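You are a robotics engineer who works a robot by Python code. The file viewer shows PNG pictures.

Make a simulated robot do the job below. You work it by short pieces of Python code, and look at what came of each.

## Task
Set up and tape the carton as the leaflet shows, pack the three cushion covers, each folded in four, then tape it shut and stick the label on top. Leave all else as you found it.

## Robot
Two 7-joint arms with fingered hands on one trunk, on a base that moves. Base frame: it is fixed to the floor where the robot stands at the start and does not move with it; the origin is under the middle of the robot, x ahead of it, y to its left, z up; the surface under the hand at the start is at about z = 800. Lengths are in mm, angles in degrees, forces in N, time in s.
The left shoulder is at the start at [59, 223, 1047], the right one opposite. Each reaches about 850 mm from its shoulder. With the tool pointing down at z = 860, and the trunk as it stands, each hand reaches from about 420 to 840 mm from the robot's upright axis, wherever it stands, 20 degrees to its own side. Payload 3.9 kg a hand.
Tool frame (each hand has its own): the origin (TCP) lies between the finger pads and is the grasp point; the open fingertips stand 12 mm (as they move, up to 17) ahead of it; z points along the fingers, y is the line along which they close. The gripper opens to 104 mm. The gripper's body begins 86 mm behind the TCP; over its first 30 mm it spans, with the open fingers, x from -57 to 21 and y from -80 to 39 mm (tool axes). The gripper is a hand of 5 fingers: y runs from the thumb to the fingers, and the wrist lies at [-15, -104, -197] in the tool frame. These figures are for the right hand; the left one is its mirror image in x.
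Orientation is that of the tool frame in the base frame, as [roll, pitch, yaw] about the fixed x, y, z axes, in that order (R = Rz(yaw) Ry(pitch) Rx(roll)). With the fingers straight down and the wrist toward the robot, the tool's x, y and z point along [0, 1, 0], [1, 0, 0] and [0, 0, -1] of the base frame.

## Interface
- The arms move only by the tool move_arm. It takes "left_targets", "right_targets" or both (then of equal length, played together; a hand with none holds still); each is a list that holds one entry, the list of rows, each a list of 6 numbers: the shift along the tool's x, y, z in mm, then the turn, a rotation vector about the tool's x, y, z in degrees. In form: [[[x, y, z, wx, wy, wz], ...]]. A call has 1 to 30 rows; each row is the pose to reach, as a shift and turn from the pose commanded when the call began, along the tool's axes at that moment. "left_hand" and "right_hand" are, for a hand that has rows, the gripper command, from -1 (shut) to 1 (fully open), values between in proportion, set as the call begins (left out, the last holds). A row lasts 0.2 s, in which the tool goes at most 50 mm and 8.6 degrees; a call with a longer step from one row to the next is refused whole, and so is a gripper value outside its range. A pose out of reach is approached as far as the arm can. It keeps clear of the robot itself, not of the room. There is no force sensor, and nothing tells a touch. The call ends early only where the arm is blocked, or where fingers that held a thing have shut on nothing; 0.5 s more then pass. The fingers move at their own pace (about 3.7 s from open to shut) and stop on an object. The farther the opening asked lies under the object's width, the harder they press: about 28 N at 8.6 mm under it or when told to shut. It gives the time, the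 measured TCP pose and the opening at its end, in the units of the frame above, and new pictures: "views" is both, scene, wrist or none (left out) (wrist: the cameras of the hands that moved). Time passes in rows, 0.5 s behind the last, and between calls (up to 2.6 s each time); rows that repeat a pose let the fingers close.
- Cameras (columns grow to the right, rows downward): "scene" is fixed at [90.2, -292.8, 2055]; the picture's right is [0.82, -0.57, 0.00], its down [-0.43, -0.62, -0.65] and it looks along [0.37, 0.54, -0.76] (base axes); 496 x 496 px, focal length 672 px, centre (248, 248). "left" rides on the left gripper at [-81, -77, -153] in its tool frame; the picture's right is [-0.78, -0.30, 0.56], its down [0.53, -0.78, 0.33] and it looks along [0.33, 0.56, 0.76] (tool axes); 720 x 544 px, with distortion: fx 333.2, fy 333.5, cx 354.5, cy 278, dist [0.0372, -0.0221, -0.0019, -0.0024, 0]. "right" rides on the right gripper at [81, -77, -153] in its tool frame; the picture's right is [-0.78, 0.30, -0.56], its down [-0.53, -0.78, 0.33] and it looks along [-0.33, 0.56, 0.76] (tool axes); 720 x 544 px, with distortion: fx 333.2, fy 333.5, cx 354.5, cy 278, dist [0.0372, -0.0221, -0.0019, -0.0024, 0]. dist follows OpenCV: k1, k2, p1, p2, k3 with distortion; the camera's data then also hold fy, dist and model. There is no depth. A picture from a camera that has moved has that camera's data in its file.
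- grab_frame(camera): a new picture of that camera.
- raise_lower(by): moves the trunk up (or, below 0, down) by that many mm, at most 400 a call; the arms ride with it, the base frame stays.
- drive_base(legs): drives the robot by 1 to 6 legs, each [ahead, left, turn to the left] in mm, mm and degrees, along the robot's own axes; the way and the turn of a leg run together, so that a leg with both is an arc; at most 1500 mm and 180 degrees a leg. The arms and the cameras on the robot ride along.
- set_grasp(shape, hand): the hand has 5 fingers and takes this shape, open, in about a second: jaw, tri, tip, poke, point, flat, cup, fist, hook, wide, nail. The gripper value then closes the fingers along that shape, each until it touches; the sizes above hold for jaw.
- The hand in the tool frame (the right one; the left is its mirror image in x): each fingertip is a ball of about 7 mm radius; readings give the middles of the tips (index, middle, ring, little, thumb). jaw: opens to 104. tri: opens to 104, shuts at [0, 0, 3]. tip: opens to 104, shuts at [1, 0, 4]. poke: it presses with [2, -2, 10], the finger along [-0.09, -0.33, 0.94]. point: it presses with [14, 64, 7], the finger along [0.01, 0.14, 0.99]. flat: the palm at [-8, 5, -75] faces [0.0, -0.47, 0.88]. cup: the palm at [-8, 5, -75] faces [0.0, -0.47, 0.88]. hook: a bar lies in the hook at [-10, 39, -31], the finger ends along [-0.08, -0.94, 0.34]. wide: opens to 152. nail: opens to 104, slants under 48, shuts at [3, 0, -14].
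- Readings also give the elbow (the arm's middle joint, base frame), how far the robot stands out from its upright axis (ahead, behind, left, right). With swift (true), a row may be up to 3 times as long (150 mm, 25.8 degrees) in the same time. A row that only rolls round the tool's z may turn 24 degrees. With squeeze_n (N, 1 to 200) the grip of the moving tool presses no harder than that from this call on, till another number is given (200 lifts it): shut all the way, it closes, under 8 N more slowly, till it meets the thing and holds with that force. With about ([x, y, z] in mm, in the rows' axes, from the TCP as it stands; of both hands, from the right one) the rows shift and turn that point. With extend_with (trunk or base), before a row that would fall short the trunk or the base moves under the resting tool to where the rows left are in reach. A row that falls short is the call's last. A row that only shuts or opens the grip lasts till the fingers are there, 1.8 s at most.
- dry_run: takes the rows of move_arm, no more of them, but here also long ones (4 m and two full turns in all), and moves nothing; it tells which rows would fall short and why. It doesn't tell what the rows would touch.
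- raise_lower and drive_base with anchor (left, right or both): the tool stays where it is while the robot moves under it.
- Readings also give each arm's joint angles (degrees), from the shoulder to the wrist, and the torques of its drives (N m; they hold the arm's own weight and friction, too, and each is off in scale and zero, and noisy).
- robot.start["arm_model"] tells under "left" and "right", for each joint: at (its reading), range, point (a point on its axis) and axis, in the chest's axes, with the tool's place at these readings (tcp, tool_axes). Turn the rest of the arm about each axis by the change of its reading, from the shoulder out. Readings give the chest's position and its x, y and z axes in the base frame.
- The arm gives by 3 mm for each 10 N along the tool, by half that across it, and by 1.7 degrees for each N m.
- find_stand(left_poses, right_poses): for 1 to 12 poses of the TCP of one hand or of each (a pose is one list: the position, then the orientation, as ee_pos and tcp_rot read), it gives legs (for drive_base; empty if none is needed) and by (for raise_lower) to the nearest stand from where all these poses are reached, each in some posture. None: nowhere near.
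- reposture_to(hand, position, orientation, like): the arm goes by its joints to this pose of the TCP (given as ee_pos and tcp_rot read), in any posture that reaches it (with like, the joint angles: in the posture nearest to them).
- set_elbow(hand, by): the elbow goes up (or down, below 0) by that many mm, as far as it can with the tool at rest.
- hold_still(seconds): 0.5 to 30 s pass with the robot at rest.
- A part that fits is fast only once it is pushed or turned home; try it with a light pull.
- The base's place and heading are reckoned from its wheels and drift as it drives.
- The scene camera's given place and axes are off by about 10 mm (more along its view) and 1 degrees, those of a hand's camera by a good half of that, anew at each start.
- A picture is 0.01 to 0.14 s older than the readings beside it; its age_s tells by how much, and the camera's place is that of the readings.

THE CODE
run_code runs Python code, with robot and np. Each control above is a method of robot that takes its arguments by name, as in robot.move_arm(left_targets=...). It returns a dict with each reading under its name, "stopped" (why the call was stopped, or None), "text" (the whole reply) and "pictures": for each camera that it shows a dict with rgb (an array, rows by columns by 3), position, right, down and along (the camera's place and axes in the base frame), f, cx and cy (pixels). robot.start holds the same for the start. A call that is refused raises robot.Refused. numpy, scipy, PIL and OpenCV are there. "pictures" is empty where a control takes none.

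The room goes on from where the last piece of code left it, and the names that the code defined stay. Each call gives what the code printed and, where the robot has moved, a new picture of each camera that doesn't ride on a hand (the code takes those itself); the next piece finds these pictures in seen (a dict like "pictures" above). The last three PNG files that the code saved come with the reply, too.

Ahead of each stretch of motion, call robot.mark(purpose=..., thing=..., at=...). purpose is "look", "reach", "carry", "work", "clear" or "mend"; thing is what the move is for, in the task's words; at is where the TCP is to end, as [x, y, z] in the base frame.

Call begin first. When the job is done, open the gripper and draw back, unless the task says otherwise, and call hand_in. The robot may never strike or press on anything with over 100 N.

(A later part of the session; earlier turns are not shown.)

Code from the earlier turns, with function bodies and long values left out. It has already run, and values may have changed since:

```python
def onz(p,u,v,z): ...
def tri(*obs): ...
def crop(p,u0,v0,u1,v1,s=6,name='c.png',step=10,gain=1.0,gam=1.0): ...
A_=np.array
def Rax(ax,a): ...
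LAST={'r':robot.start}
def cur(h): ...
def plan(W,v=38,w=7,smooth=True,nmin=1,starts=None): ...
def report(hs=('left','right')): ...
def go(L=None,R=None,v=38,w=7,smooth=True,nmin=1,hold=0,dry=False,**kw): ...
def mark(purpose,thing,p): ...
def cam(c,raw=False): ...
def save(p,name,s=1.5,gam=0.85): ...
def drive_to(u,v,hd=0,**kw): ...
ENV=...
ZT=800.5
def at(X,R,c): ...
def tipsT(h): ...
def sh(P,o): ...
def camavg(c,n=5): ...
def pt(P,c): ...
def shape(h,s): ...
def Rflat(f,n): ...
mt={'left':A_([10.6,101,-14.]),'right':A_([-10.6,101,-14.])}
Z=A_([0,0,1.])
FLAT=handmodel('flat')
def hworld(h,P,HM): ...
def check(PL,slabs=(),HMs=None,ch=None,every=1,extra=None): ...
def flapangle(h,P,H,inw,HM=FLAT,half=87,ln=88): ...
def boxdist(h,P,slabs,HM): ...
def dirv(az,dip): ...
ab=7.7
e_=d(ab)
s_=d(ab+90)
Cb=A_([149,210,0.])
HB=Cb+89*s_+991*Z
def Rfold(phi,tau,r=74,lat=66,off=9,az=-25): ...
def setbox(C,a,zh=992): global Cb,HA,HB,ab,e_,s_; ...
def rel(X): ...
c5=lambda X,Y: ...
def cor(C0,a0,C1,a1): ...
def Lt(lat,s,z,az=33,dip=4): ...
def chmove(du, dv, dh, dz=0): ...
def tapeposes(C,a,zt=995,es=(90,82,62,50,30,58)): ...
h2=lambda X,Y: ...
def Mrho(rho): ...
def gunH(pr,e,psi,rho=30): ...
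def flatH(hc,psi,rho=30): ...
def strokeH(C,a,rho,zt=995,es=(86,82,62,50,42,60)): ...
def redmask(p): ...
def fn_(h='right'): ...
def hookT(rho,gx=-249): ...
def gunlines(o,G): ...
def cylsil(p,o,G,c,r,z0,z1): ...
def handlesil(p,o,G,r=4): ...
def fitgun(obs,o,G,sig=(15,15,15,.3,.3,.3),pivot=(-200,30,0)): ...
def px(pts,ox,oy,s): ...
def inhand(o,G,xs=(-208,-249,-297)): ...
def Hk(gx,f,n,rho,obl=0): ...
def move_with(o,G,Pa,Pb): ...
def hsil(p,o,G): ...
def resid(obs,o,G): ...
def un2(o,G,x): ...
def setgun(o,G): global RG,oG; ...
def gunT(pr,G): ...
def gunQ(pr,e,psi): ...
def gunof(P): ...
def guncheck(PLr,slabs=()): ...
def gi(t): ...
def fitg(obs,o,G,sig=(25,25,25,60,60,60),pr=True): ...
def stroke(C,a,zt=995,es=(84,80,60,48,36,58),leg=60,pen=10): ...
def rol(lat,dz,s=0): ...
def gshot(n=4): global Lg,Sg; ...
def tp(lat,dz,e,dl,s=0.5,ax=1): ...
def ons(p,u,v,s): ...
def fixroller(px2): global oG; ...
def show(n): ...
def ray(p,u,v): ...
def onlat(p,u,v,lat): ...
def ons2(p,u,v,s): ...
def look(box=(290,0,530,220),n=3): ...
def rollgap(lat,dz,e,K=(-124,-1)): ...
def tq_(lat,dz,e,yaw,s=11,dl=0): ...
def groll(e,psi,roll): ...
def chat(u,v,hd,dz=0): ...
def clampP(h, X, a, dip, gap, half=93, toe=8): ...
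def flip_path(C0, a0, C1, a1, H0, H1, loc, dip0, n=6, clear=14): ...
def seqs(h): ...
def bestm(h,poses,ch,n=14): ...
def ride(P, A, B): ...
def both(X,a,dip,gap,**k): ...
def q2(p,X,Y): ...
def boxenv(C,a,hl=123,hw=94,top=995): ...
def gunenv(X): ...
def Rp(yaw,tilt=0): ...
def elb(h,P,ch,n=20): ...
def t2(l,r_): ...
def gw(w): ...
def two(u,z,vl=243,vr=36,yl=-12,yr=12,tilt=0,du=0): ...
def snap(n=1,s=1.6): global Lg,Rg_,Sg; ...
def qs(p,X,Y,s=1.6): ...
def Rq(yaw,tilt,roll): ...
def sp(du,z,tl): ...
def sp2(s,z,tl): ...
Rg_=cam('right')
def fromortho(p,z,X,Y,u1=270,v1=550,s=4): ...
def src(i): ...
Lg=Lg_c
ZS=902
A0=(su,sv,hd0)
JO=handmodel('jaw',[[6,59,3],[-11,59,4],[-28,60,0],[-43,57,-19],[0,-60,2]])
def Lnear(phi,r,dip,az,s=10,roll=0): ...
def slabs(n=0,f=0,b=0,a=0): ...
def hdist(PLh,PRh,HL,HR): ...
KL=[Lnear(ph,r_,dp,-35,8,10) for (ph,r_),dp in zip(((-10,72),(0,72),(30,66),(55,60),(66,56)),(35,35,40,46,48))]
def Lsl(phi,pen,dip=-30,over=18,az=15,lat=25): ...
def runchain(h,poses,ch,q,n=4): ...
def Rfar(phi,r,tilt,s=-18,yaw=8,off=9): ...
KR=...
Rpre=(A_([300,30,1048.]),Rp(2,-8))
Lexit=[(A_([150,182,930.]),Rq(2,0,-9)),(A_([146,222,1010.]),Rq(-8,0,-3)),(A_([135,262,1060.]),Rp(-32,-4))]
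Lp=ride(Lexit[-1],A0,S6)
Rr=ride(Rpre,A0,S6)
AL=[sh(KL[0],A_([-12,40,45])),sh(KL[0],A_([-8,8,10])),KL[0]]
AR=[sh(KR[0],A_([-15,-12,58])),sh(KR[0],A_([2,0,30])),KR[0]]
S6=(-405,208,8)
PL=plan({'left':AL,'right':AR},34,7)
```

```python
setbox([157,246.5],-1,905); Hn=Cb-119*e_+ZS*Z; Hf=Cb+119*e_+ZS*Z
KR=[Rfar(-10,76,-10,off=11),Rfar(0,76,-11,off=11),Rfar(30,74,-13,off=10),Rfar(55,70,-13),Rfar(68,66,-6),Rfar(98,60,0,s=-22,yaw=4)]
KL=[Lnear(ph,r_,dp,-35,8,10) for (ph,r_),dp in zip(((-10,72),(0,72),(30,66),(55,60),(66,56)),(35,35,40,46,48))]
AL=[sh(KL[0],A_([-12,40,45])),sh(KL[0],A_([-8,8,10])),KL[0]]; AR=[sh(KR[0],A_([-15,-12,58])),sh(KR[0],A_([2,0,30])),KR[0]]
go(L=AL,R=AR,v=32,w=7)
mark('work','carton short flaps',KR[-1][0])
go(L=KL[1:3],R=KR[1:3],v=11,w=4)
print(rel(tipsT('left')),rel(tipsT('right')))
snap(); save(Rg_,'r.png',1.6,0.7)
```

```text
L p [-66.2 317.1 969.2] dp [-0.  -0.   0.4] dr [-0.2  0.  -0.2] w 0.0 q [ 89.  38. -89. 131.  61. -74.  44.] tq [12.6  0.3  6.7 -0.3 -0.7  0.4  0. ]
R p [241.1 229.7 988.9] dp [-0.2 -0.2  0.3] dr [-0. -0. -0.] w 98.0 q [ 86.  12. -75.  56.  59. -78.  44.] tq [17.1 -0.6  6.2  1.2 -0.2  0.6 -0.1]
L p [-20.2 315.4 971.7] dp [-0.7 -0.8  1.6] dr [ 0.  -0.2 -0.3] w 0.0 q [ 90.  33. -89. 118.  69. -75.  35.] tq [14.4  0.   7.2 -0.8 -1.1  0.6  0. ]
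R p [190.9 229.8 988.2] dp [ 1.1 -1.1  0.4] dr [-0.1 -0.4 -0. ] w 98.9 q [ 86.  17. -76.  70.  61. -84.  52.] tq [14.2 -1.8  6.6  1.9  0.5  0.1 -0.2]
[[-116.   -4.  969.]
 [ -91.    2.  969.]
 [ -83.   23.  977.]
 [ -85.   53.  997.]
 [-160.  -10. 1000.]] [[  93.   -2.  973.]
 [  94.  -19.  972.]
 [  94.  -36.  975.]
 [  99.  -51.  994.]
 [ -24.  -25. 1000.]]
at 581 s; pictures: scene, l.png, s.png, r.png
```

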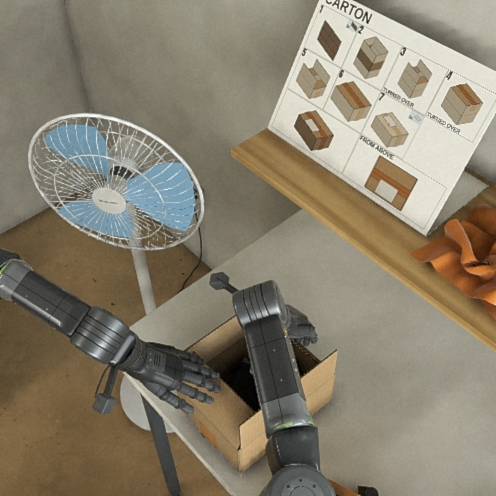

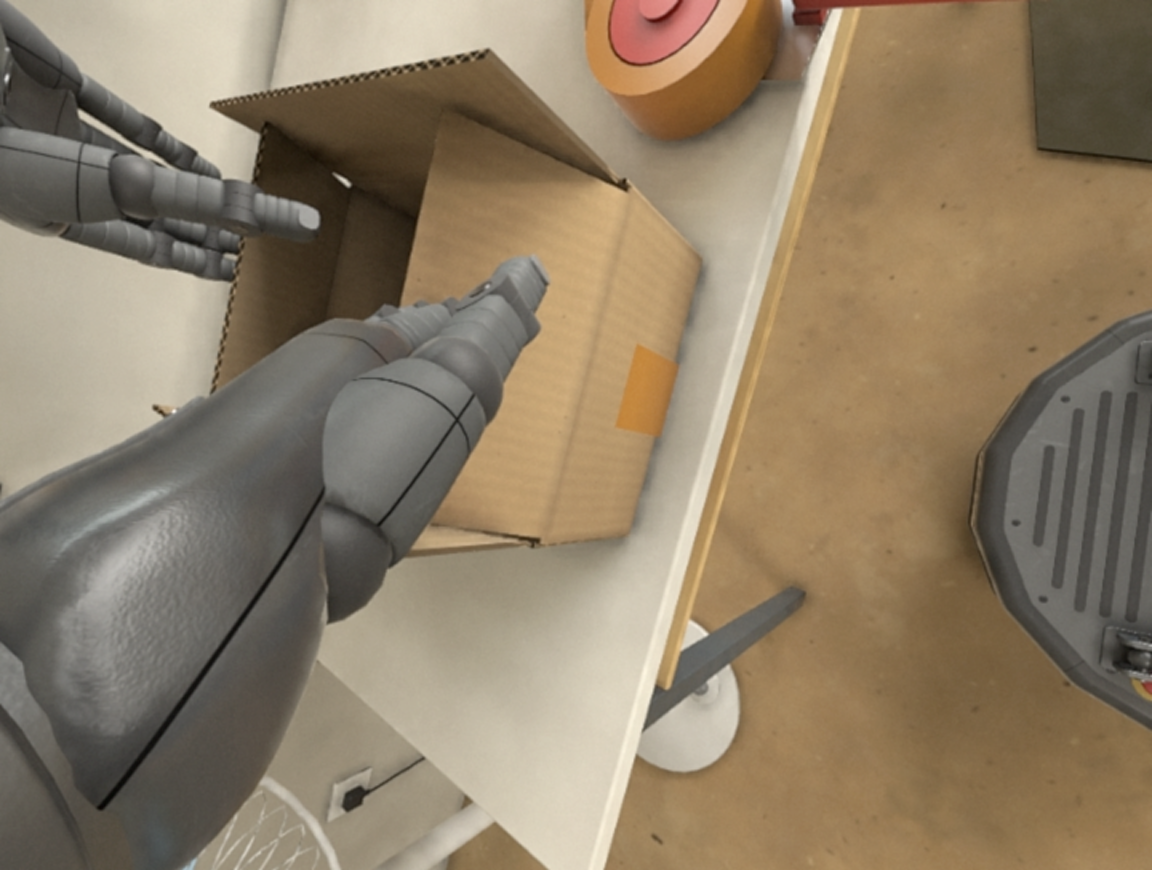

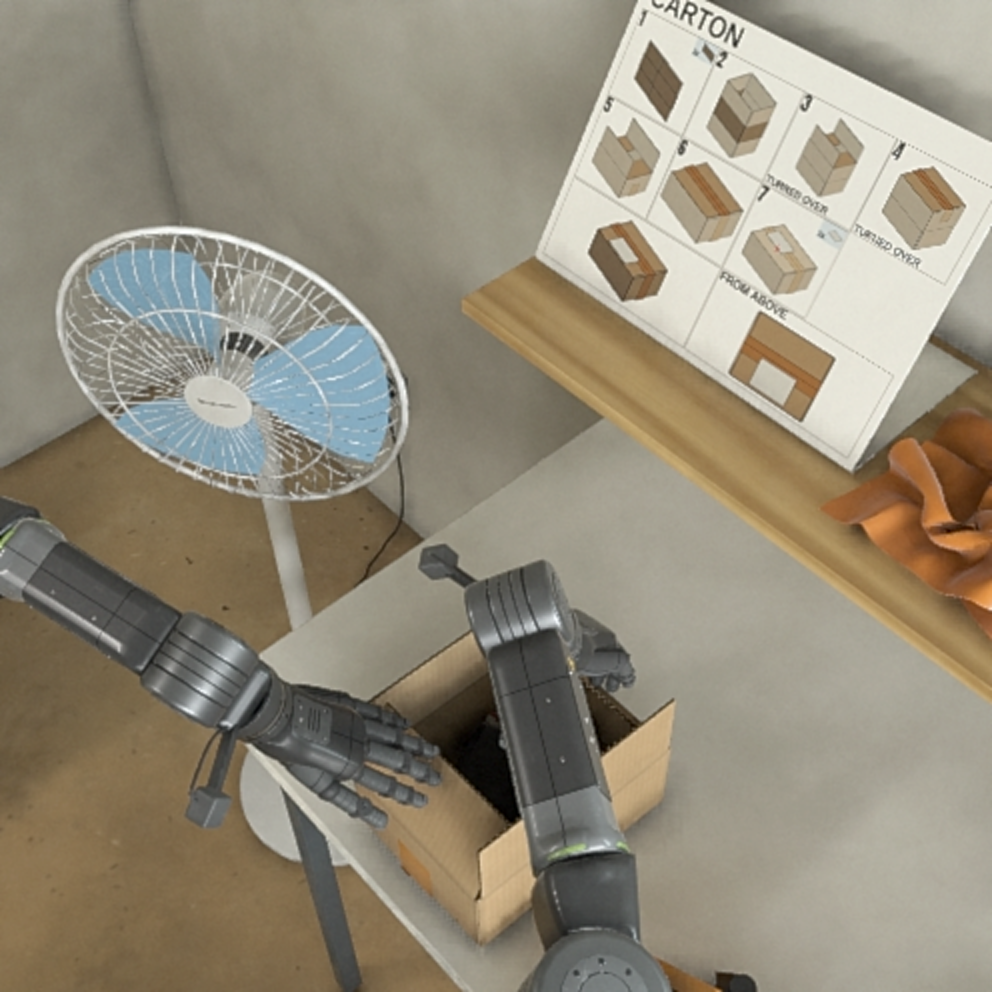

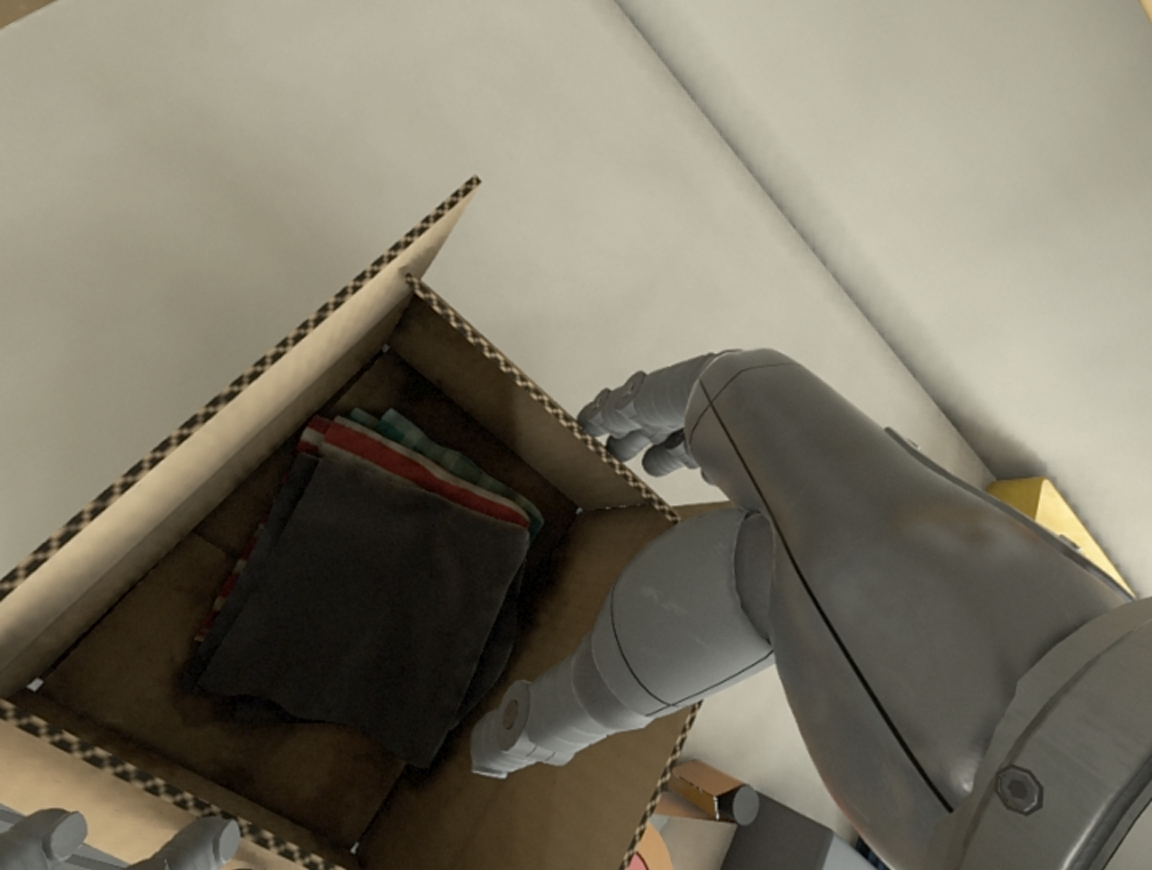

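```python
go(L=KL[3:5],R=KR[3:5],v=11,w=4)
print(rel(tipsT('left')),rel(tipsT('right')))
snap(); save(Rg_,'r.png',1.6,0.7)
```

```text
L p [  6.1 314.1 957.1] dp [ 1.7 -0.7  3.5] dr [-0.5 -0.8  0. ] w 0.0 q [ 90.  27. -90. 106.  74. -77.  28.] tq [13.  -1.   6.1 -0.2 -0.1  0.2 -0. ]
R p [158.6 230.6 946.9] dp [-0.1 -0.6  2.2] dr [ 0.2 -0.3 -0.2] w 97.7 q [ 81.  23. -80.  87.  52. -81.  65.] tq [13.1  0.   6.2  0.9  0.1  0.3 -0.1]
[[ -87.   -6.  944.]
 [ -63.    3.  942.]
 [ -56.   24.  951.]
 [ -57.   51.  971.]
 [-130.  -13.  978.]] [[ 54.  -3. 938.]
 [ 60. -19. 937.]
 [ 63. -36. 941.]
 [ 66. -51. 960.]
 [-58. -24. 951.]]
at 583 s; pictures: scene, l.png, s.png, r.png
```

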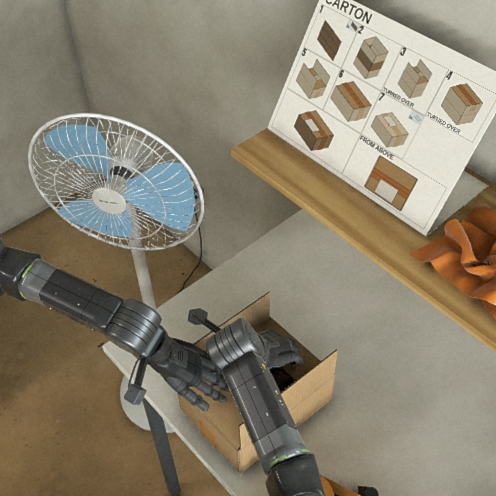

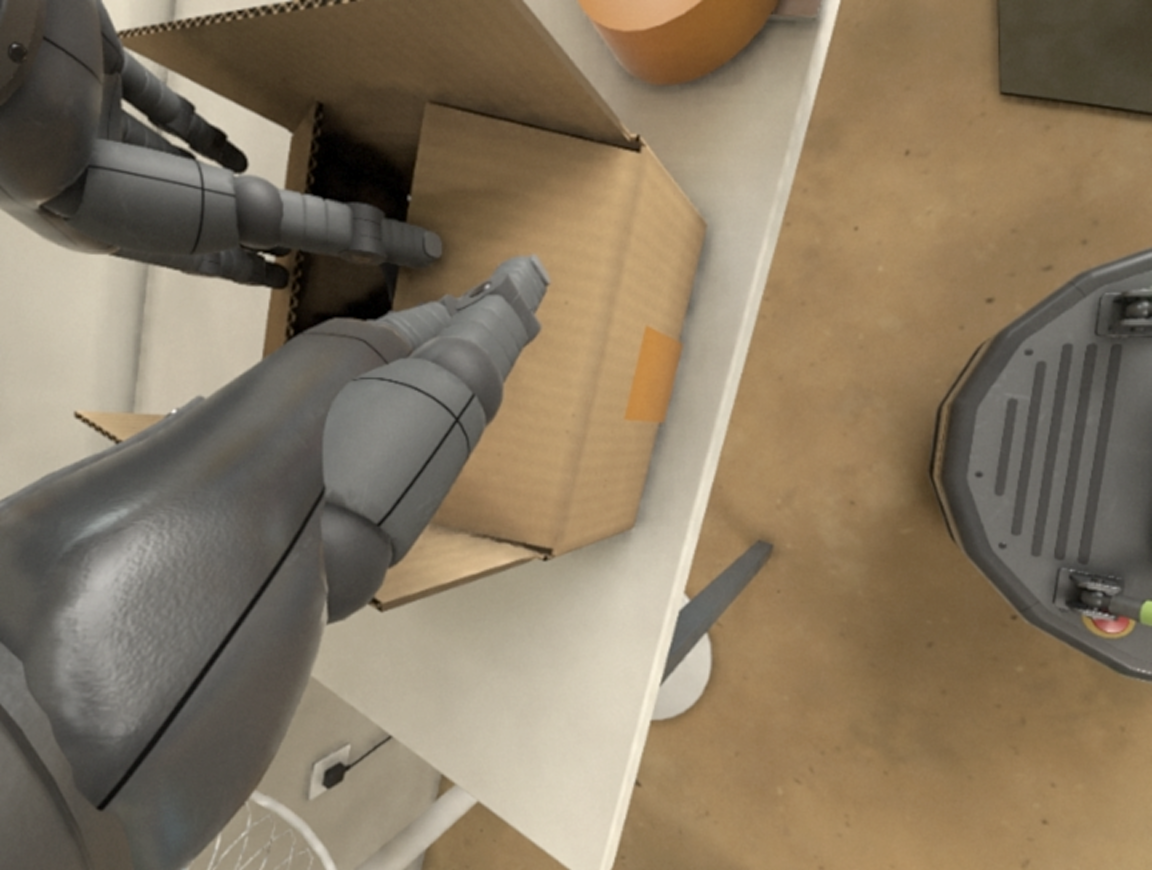

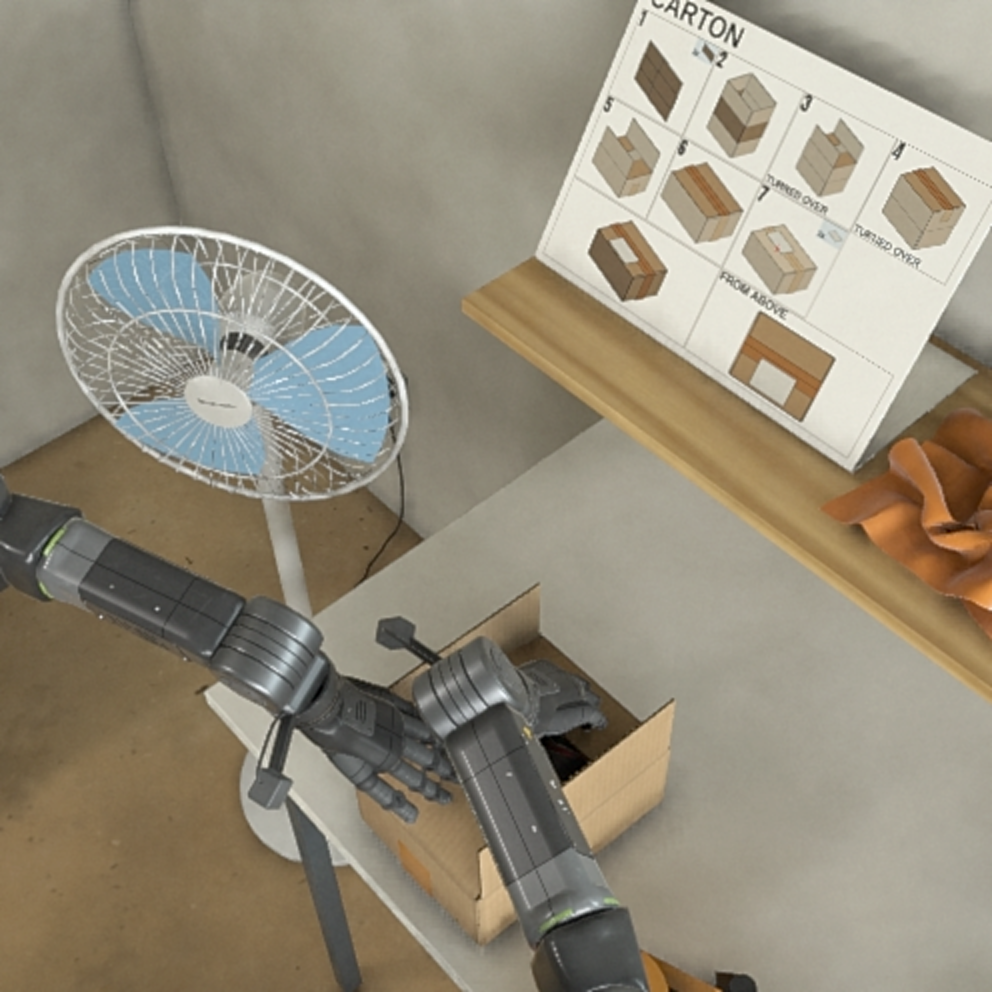

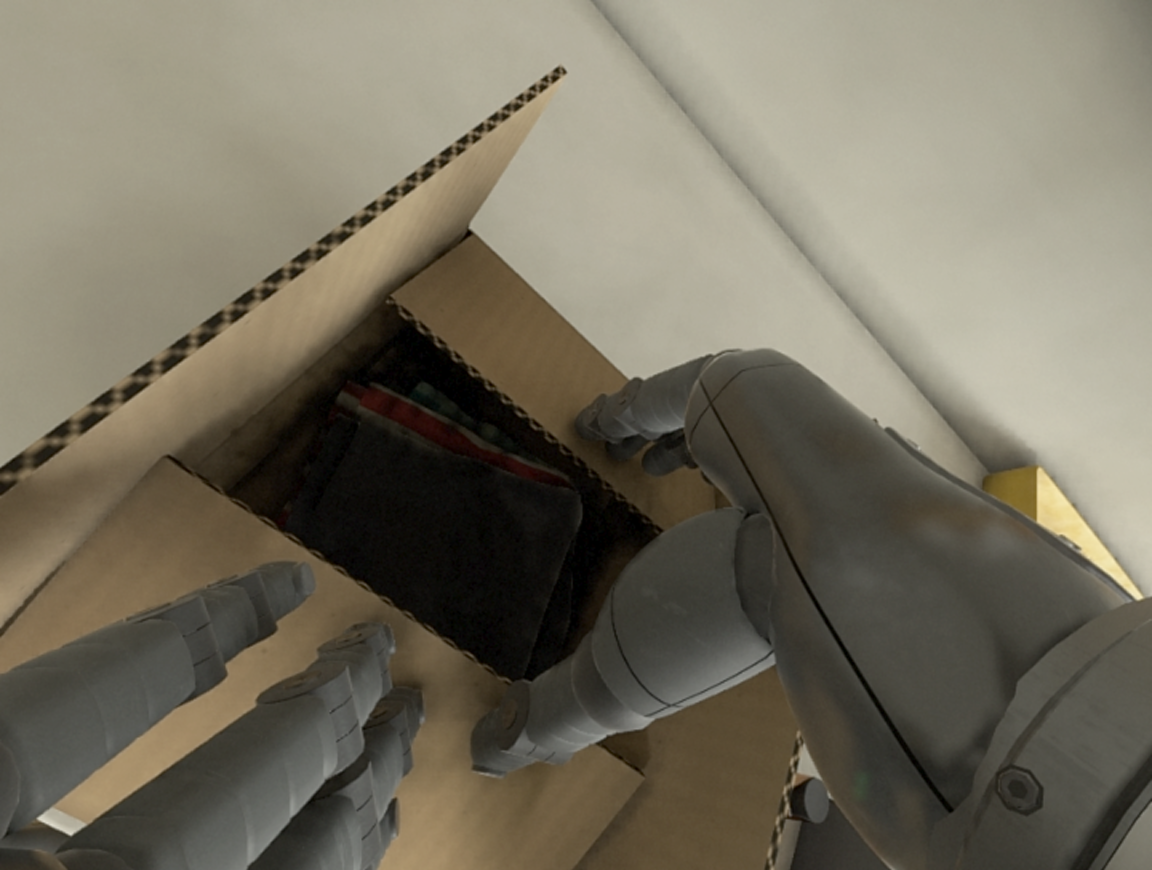

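```python
def Lf(lat,s,z,az,dip,roll=0):
    f=dirv(ab-90+az,dip); R=Rflat(f,-Z); R=Rax(f,roll)@R
    return at(Cb+lat*e_+s*s_+z*Z,R,mt['left'])
KB=[Lsl(0,-8,dip=-26,az=20),Lsl(2,1,dip=-26,az=20),Lsl(15,3,dip=-26,az=20),Lsl(30,3,dip=-26,az=20),Lsl(42,3,dip=-22,over=12,az=20)]
print([rel(pt(P,mt['left'])).tolist() for P in KB],[boxdist('left',P,[(HB,e_,Z,117,88)],FLAT)[1:] for P in KB[:1]])
WLx=[Lf(-110,8,968,54,44,8),Lf(-150,60,1005,50,30,4),Lf(-115,125,1022,40,10),Lf(-30,118,1030,28,-14),Lf(22,92,1026,21,-25),KB[0]]
PRh=Rfar(100,60,0,s=-24,yaw=4)
WRx=[Rfar(80,63,-2),Rfar(90,61,-1,s=-21,yaw=6),Rfar(96,60,0,s=-23,yaw=5),PRh,PRh,PRh]
PL=plan({'left':WLx,'right':WRx},36,7); check(PL,slabs(None,None,0,0))
print([round(boxdist('left',P,slabs(70,70,0,0),FLAT)[0]) for P in PL['left']])
print([round(hdist(P,PRh,FLAT,JO)) for P in KB], [flapangle('left',P,HB,-s_,half=117) for P in KB])
go(L=WLx+KB[1:],dry=True);
```

```text
[[28.0, 79.0, 1013.0], [30.0, 73.0, 1005.0], [30.0, 52.0, 1001.0], [30.0, 31.0, 992.0], [29.0, 20.0, 976.0]] [('fing', array([ 158.42,  343.54, 1007.31]))]
left n 15 ikerr 0 marg 9 q [ 52.  23. -43.  47. 139. -69. -98.] {'table': (107, 'wrist', 14), 'fan': (108, 'wrist', 13), 'box': (7, 'fing', 14)}
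right n 15 ikerr 0 marg 35 q [ 77.  23. -86.  90.  41. -78.  76.] {'table': (92, 'fing', 10), 'box': (17, 'palm', 7)}
hands 26 0
[20, 29, 19, 22, 26, 26, 34, 39, 40, 41, 40, 38, 33, 22, 7]
[64, 67, 46, 25, 13] [None, (-4, 83, 'thumb'), (11, 78, 'thumb'), (32, 91, 'fing'), (44, 87, 'fing')]
16 rows: every row is in reach
left fingertips at the last pose, as now bent (base frame): [[455.0, 290.0, 977.0], [479.0, 292.0, 986.0], [494.0, 310.0, 981.0], [504.0, 340.0, 970.0], [409.0, 317.0, 964.0]]
at 583 s; pictures: scene
```

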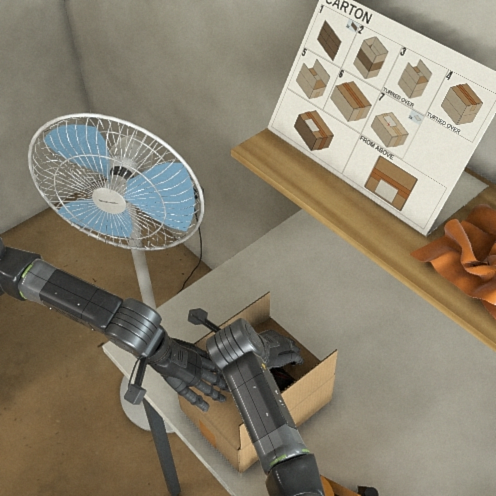

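```python
mark('work','carton short flaps, held down',PRh[0])
go(R=Rfar(76,64,-3),v=6)
mark('reach','carton long flap',KB[0][0])
go(L=WLx,R=WRx,v=34,w=6.5)
print(rel(tipsT('left')),rel(tipsT('right')))
snap(); save(Rg_,'r.png',1.6,0.7)
```

```text
R p [156.4 231.2 937.1] dp [0.3 0.  4.3] dr [ 0.1 -0.1 -0. ] w 102.1 q [ 80.  24. -81.  89.  48. -79.  68.] tq [11.7 -0.4  5.2  0.6  0.2  0.1 -0.2]
L p [160.8 366.5 924.9] dp [-0.5 -0.7  1.8] dr [ 0.  -0.1  0.1] w 0.0 q [ 52.  23. -43.  48. 139. -68. -97.] tq [16.5  2.6  4.2  4.5  1.  -0.1  0. ]
R p [154.5 229.9 907.9] dp [-0.9  0.5  4. ] dr [ 0.3 -0.1  0.3] w 91.3 q [ 76.  24. -83.  91.  40. -79.  74.] tq [11.8  0.1  5.   0.6 -0.   0.2 -0.1]
[[   5.   80. 1013.]
 [  28.   80. 1022.]
 [  45.   96. 1017.]
 [  57.  124. 1006.]
 [ -38.  111.  998.]] [[ 55.  -7. 906.]
 [ 57. -23. 904.]
 [ 58. -41. 908.]
 [ 58. -56. 927.]
 [-59. -19. 907.]]
at 590 s; pictures: scene, l.png, s.png, r.png
```

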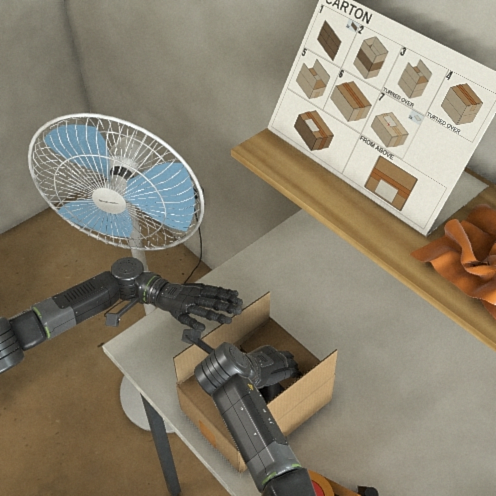

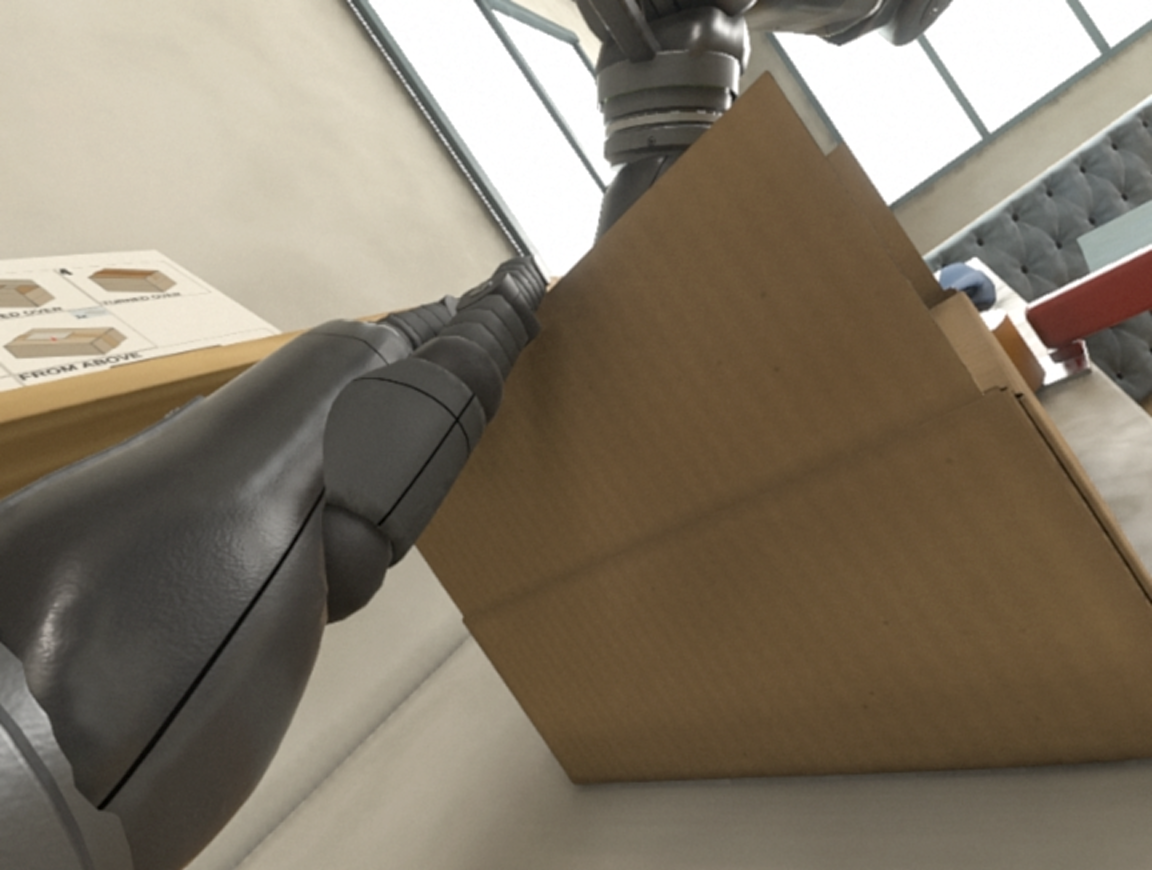

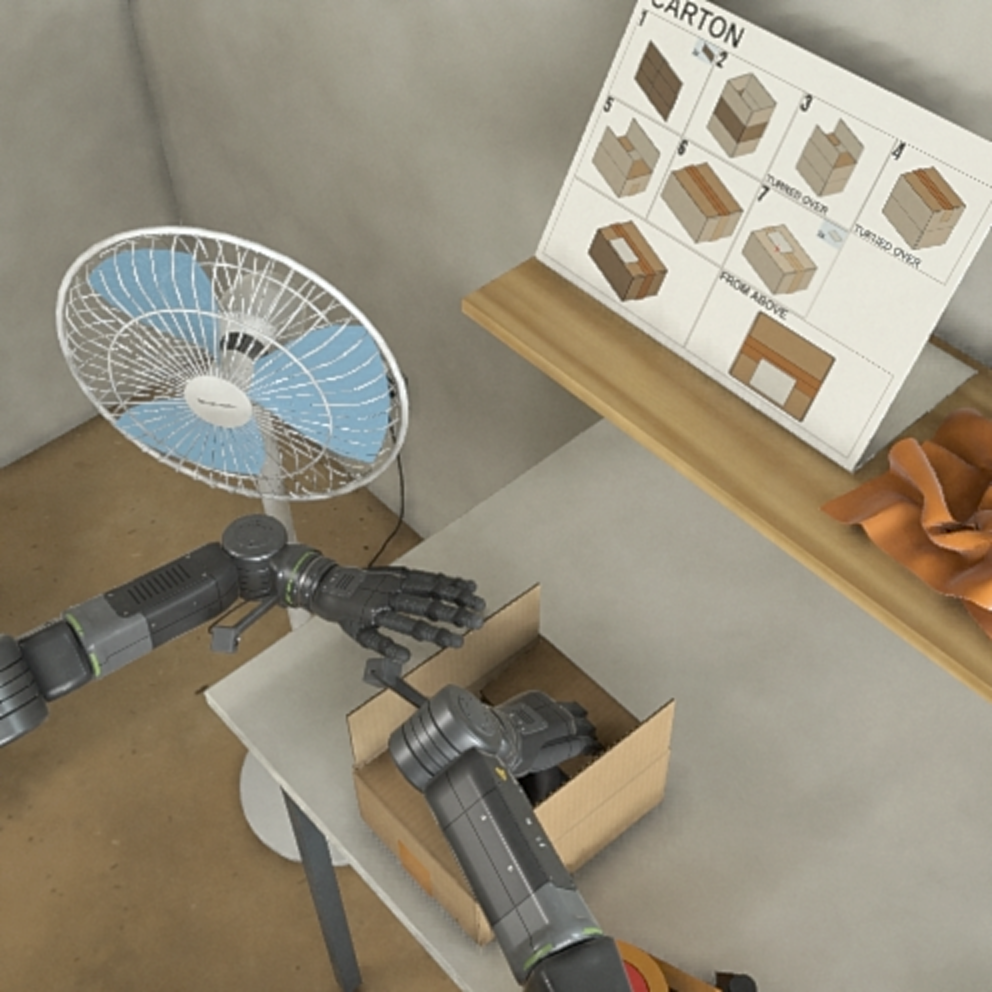

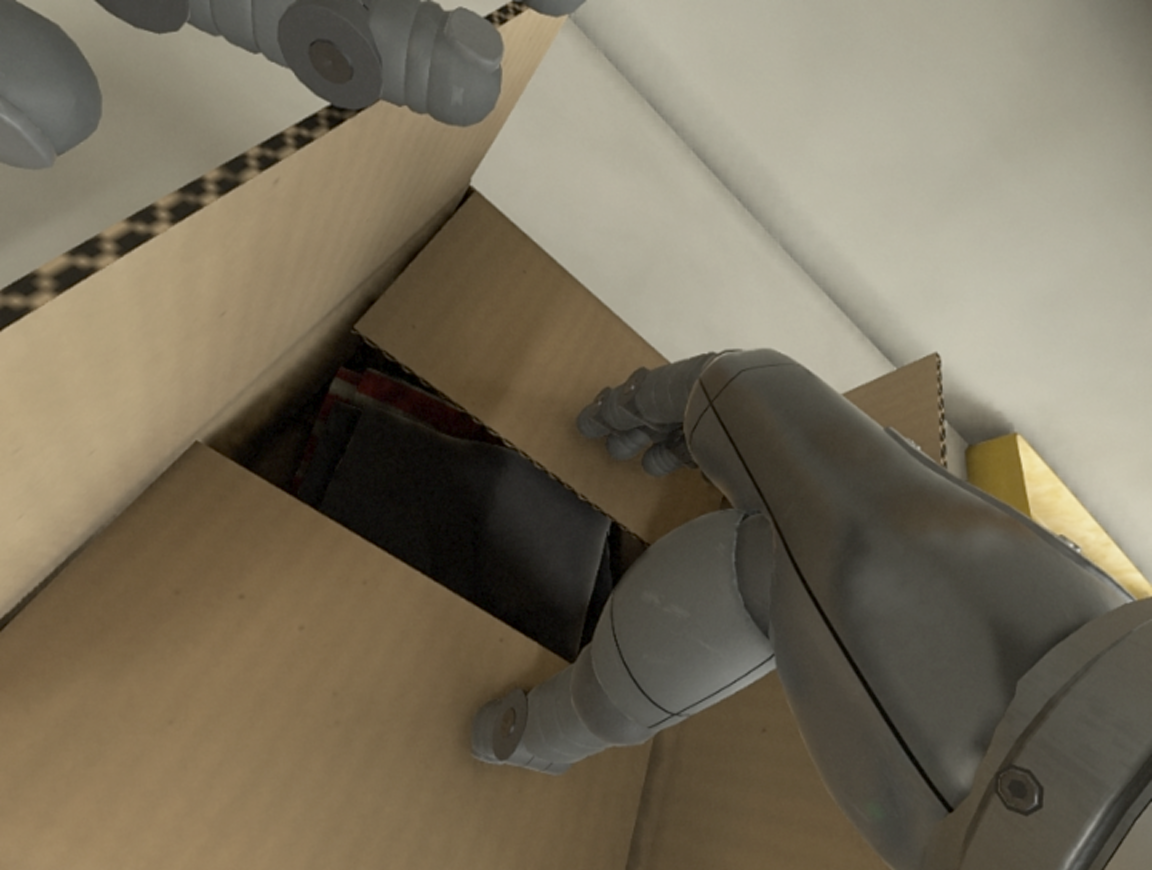

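```python
print(LAST['r']['left_fingertips'])
mark('work','carton long flap',KB[-1][0])
go(L=[sh(KB[1],-2*Z),sh(KB[2],-3*Z),sh(KB[3],-3*Z)],v=8,w=4); report(['right'])
print(rel(tipsT('left')),rel(tipsT('right')))
snap(); save(Rg_,'r.png',1.6,0.7)
```

```text
[[-10.8, 93.7, -20.4], [10.9, 105.9, -19.4], [33.0, 96.2, -23.3], [53.8, 74.8, -35.3], [-40.2, 56.0, -46.9]]
L p [161.8 320.9 903.3] dp [-0.2  2.   4.2] dr [-0.7 -0.  -0.1] w 96.0 q [ 50.  18. -42.  47. 137. -65. -99.] tq [14.1 -0.9  2.2  4.7 -0.1  0.2 -0.2]
R p [155.3 229.5 907.3] dp [-0.2  0.1  3.4] dr [0.2 0.  0.1] w 90.6 q [ 76.  24. -83.  91.  40. -79.  74.] tq [12.   0.4  5.4  1.8 -0.1  0.5 -0.1]
[[   4.   38.  996.]
 [  29.   36. 1001.]
 [  47.   52.  995.]
 [  59.   79.  985.]
 [ -36.   67.  979.]] [[ 56.  -7. 905.]
 [ 57. -24. 903.]
 [ 59. -41. 907.]
 [ 59. -56. 926.]
 [-57. -22. 907.]]
at 594 s; pictures: scene, l.png, s.png, r.png
```

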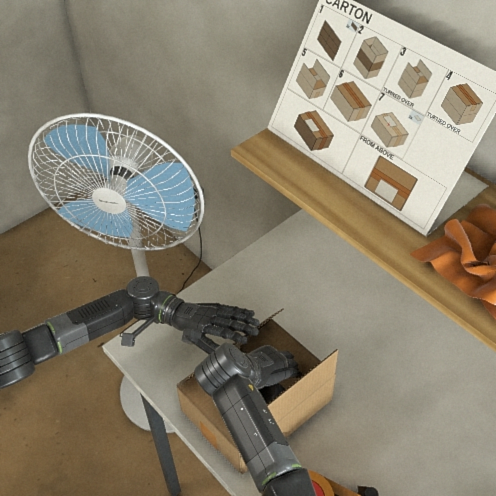

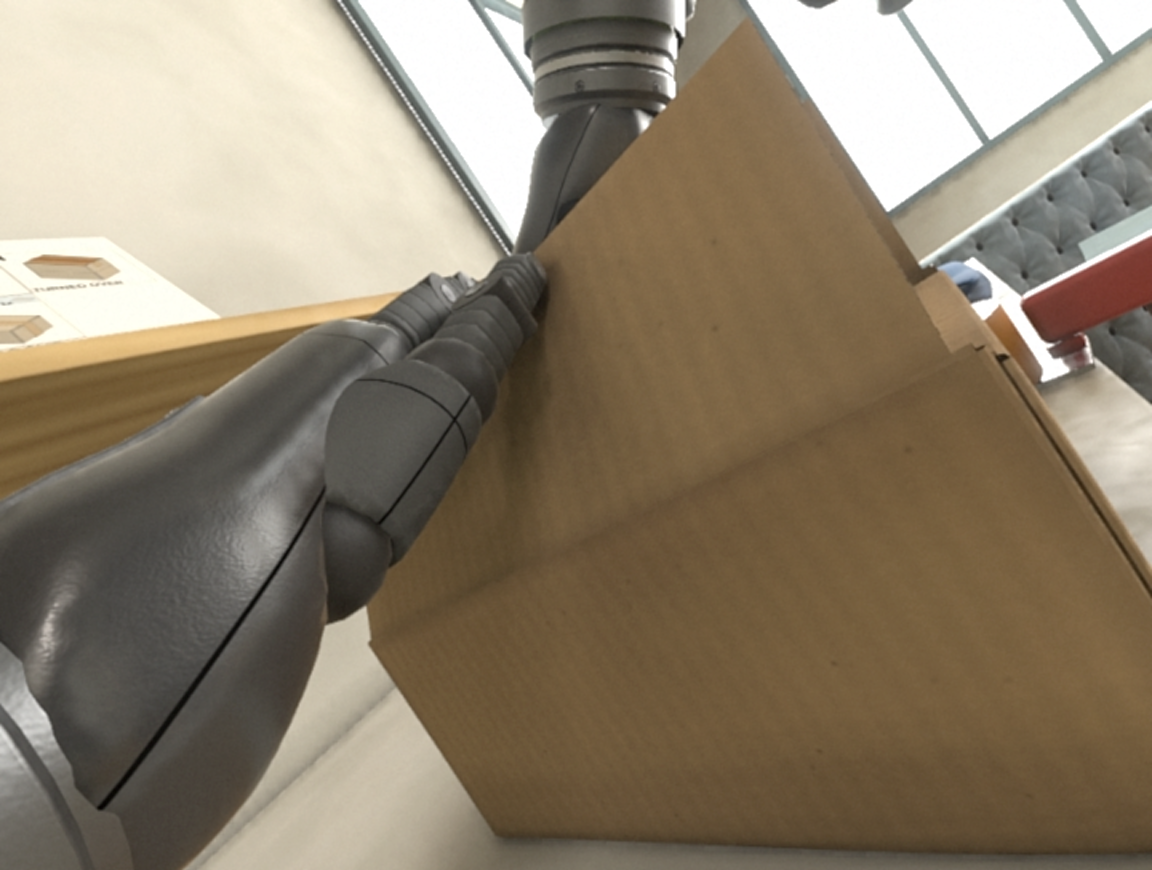

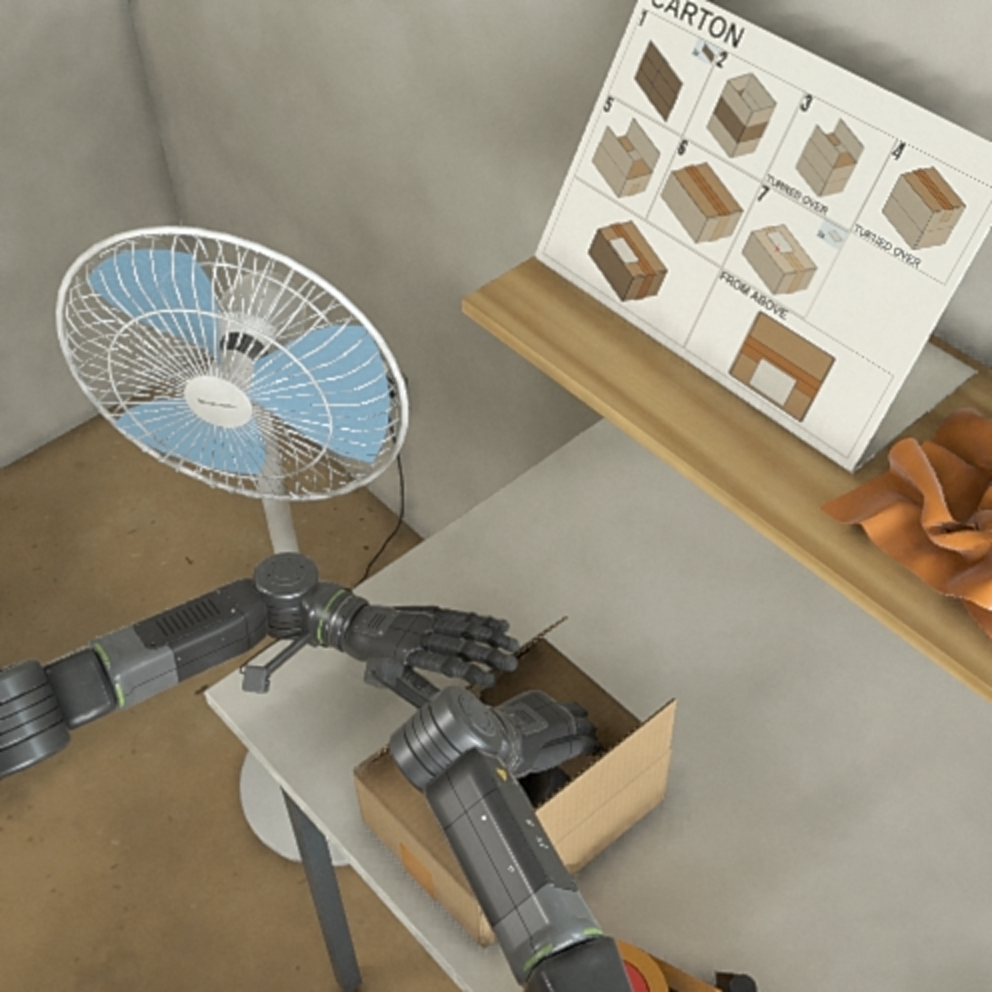

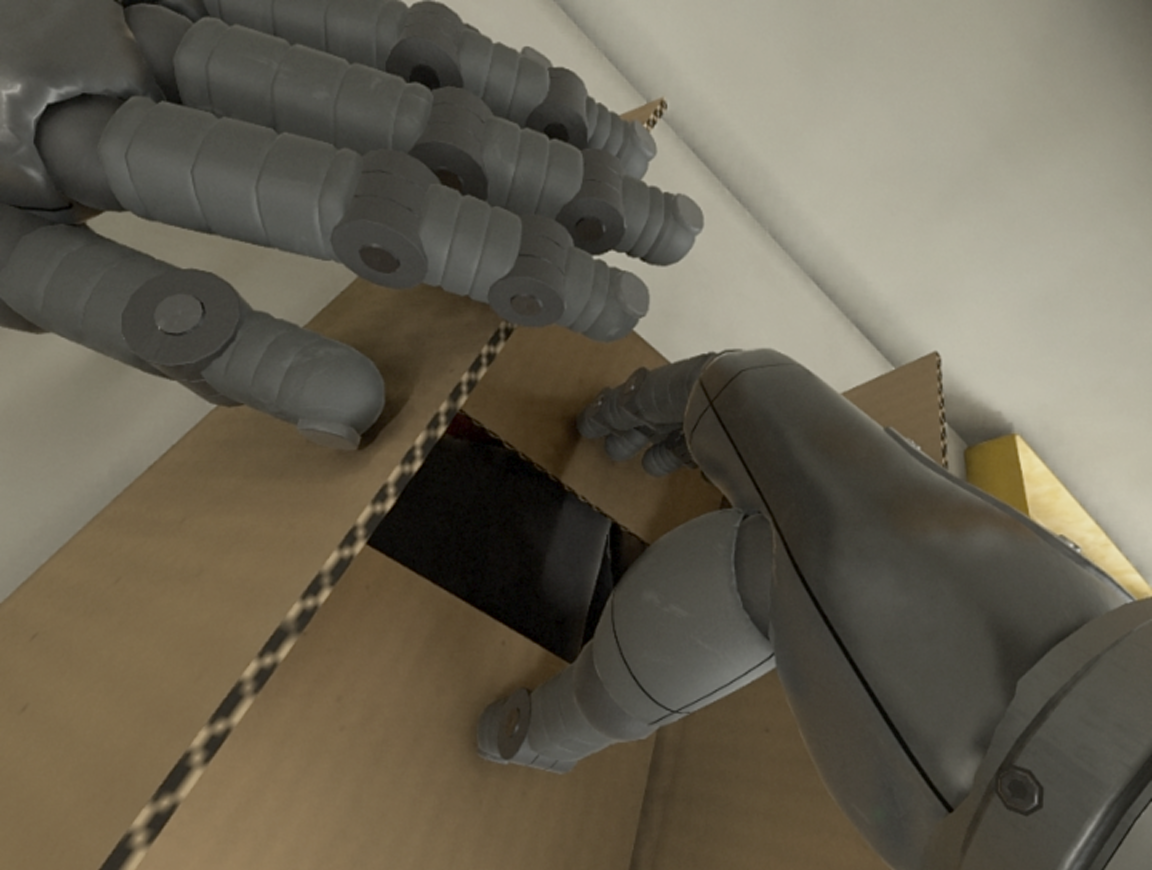

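```python
KB2=[Lf(29,21,975,21,-19),Lf(28,16,955,23,-9),Lf(27,16,933,26,-1),Lf(26,16,905,28,6)]
KA=[Rfold(ph,20,r=r_,lat=38,off=o,az=-13) for ph,r_,o in((-10,80,12),(0,79,9),(30,77,7),(60,73,5),(75,71,5),(90,69,4))]
PR=cur('right')
WRe=[sh(PR,50*Z-2*s_),sh(PR,112*Z-12*s_)]
WRa=[(Cb-85*s_+8*e_+1035*Z,Rp(ab+35,5)),(KA[0][0]+22*Z-4*s_,Rp(ab+68,15)),KA[0]]
PL=plan({'right':WRe+WRa},34,7); PL['left']=[KB2[0]]*len(PL['right']); check(PL,slabs(None,None,40,0))
print([round(boxdist('right',P,slabs(None,None,40,0),JO)[0]) for P in PL['right']])
PL=plan({'right':KA,'left':[KB2[-1]]*len(KA)},12,4,starts={'right':KA[0],'left':KB2[-1]}); check(PL)
PL=plan({'left':KB2},12,4); check(PL)
print(rel(hworld('right',KA[-1],JO))[[0,3,24,32,40,48,57]])
```

```text
right n 16 ikerr 0 marg 28 q [ 65.  51. -60.  78. 117. -57. -58.] {'table': (108, 'fing', 0), 'gun': (84, 'thumb', 15), 'box': (14, 'fing', 15)}
left n 16 ikerr 0 marg 34 q [ 45.  16. -31.  54. 115. -64. -88.] {'table': (102, 'wrist', 0), 'box': (-5, 'fing', 15)}
hands 14 0
[19, 21, 21, 34, 36, 29, 27, 30, 40, 34, 26, 19, 18, 18, 16, 13]
right n 12 ikerr 0 marg 37 q [ 65.  40. -71.  74. 116. -44. -58.] {'table': (65, 'thumb', 11), 'gun': (60, 'thumb', 11)}
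left n 12 ikerr 0 marg 54 q [ 56.  31. -63.  73. 106. -43. -58.] {'table': (98, 'fing', 0)}
hands 20 11
left n 9 ikerr 0 marg 32 q [ 53.  30. -58.  73. 101. -46. -57.] {'table': (93, 'wrist', 0), 'leg': (115, 'wrist', 0)}
[[  -8. -237. 1042.]
 [ -93. -178. 1014.]
 [  21.  -16.  909.]
 [  38.  -20.  909.]
 [  55.  -24.  913.]
 [  67.  -37.  929.]
 [   2. -127.  870.]]
at 594 s; pictures: none, as the robot has not moved
```

```python
go(L=KB2[0],v=8,w=3)
mark('clear','carton short flaps',WRe[-1][0])
go(R=WRe,v=28,w=6)
Rg_=cam('right'); save(Rg_,'r0.png',1.4,0.7)
mark('work','carton long flap',KB2[-1][0])
go(L=KB2[1:],R=WRa,v=30,w=6.5)
print(rel(tipsT('left')),rel(tipsT('right')))
Rg_=cam('right'); Sg=camavg('scene',3); save(Rg_,'r.png',1.4,0.7); crop(Sg,130,270,380,496,4,'s.png',gam=0.8);
```

```text
L p [156.3 318.8 896.1] dp [-0.1  0.4  4.6] dr [-0.8 -0.2 -0. ] w 0.0 q [ 50.  22. -46.  55. 132. -58. -92.] tq [13.   1.1  2.6  3.3 -0.3  0.2 -0.2]
R p [ 155.   216.7 1016.1] dp [-0.2 -0.7  0.2] dr [0.1 0.1 0.2] w 96.4 q [ 85.  26. -77.  94.  50. -88.  69.] tq [14.6 -0.3  8.   0.6 -0.3  0.4  0. ]
L p [135.1 333.3 858.1] dp [ 1.4 -2.6  4.1] dr [-0.3 -0.8 -0. ] w 0.0 q [ 58.  32. -68.  74. 110. -40. -59.] tq [13.5  3.2  5.7  1.9  0.2  0.2 -0.1]
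R p [168.8  79.1 965.1] dp [0.2 0.3 0.3] dr [ 0.2 -0.3 -0.2] w 96.4 q [ 63.  51. -58.  79. 116. -58. -58.] tq [12.8  3.3  7.5  1.5  0.5  0.9  0. ]
[[  3.  11. 917.]
 [ 28.  12. 916.]
 [ 44.  30. 920.]
 [ 51.  62. 921.]
 [-44.  37. 923.]] [[  22. -112.  983.]
 [  38. -115.  982.]
 [  55. -120.  985.]
 [  67. -131. 1003.]
 [   3. -220.  944.]]
at 606 s; pictures: scene, r0.png, r.png, s.png
```

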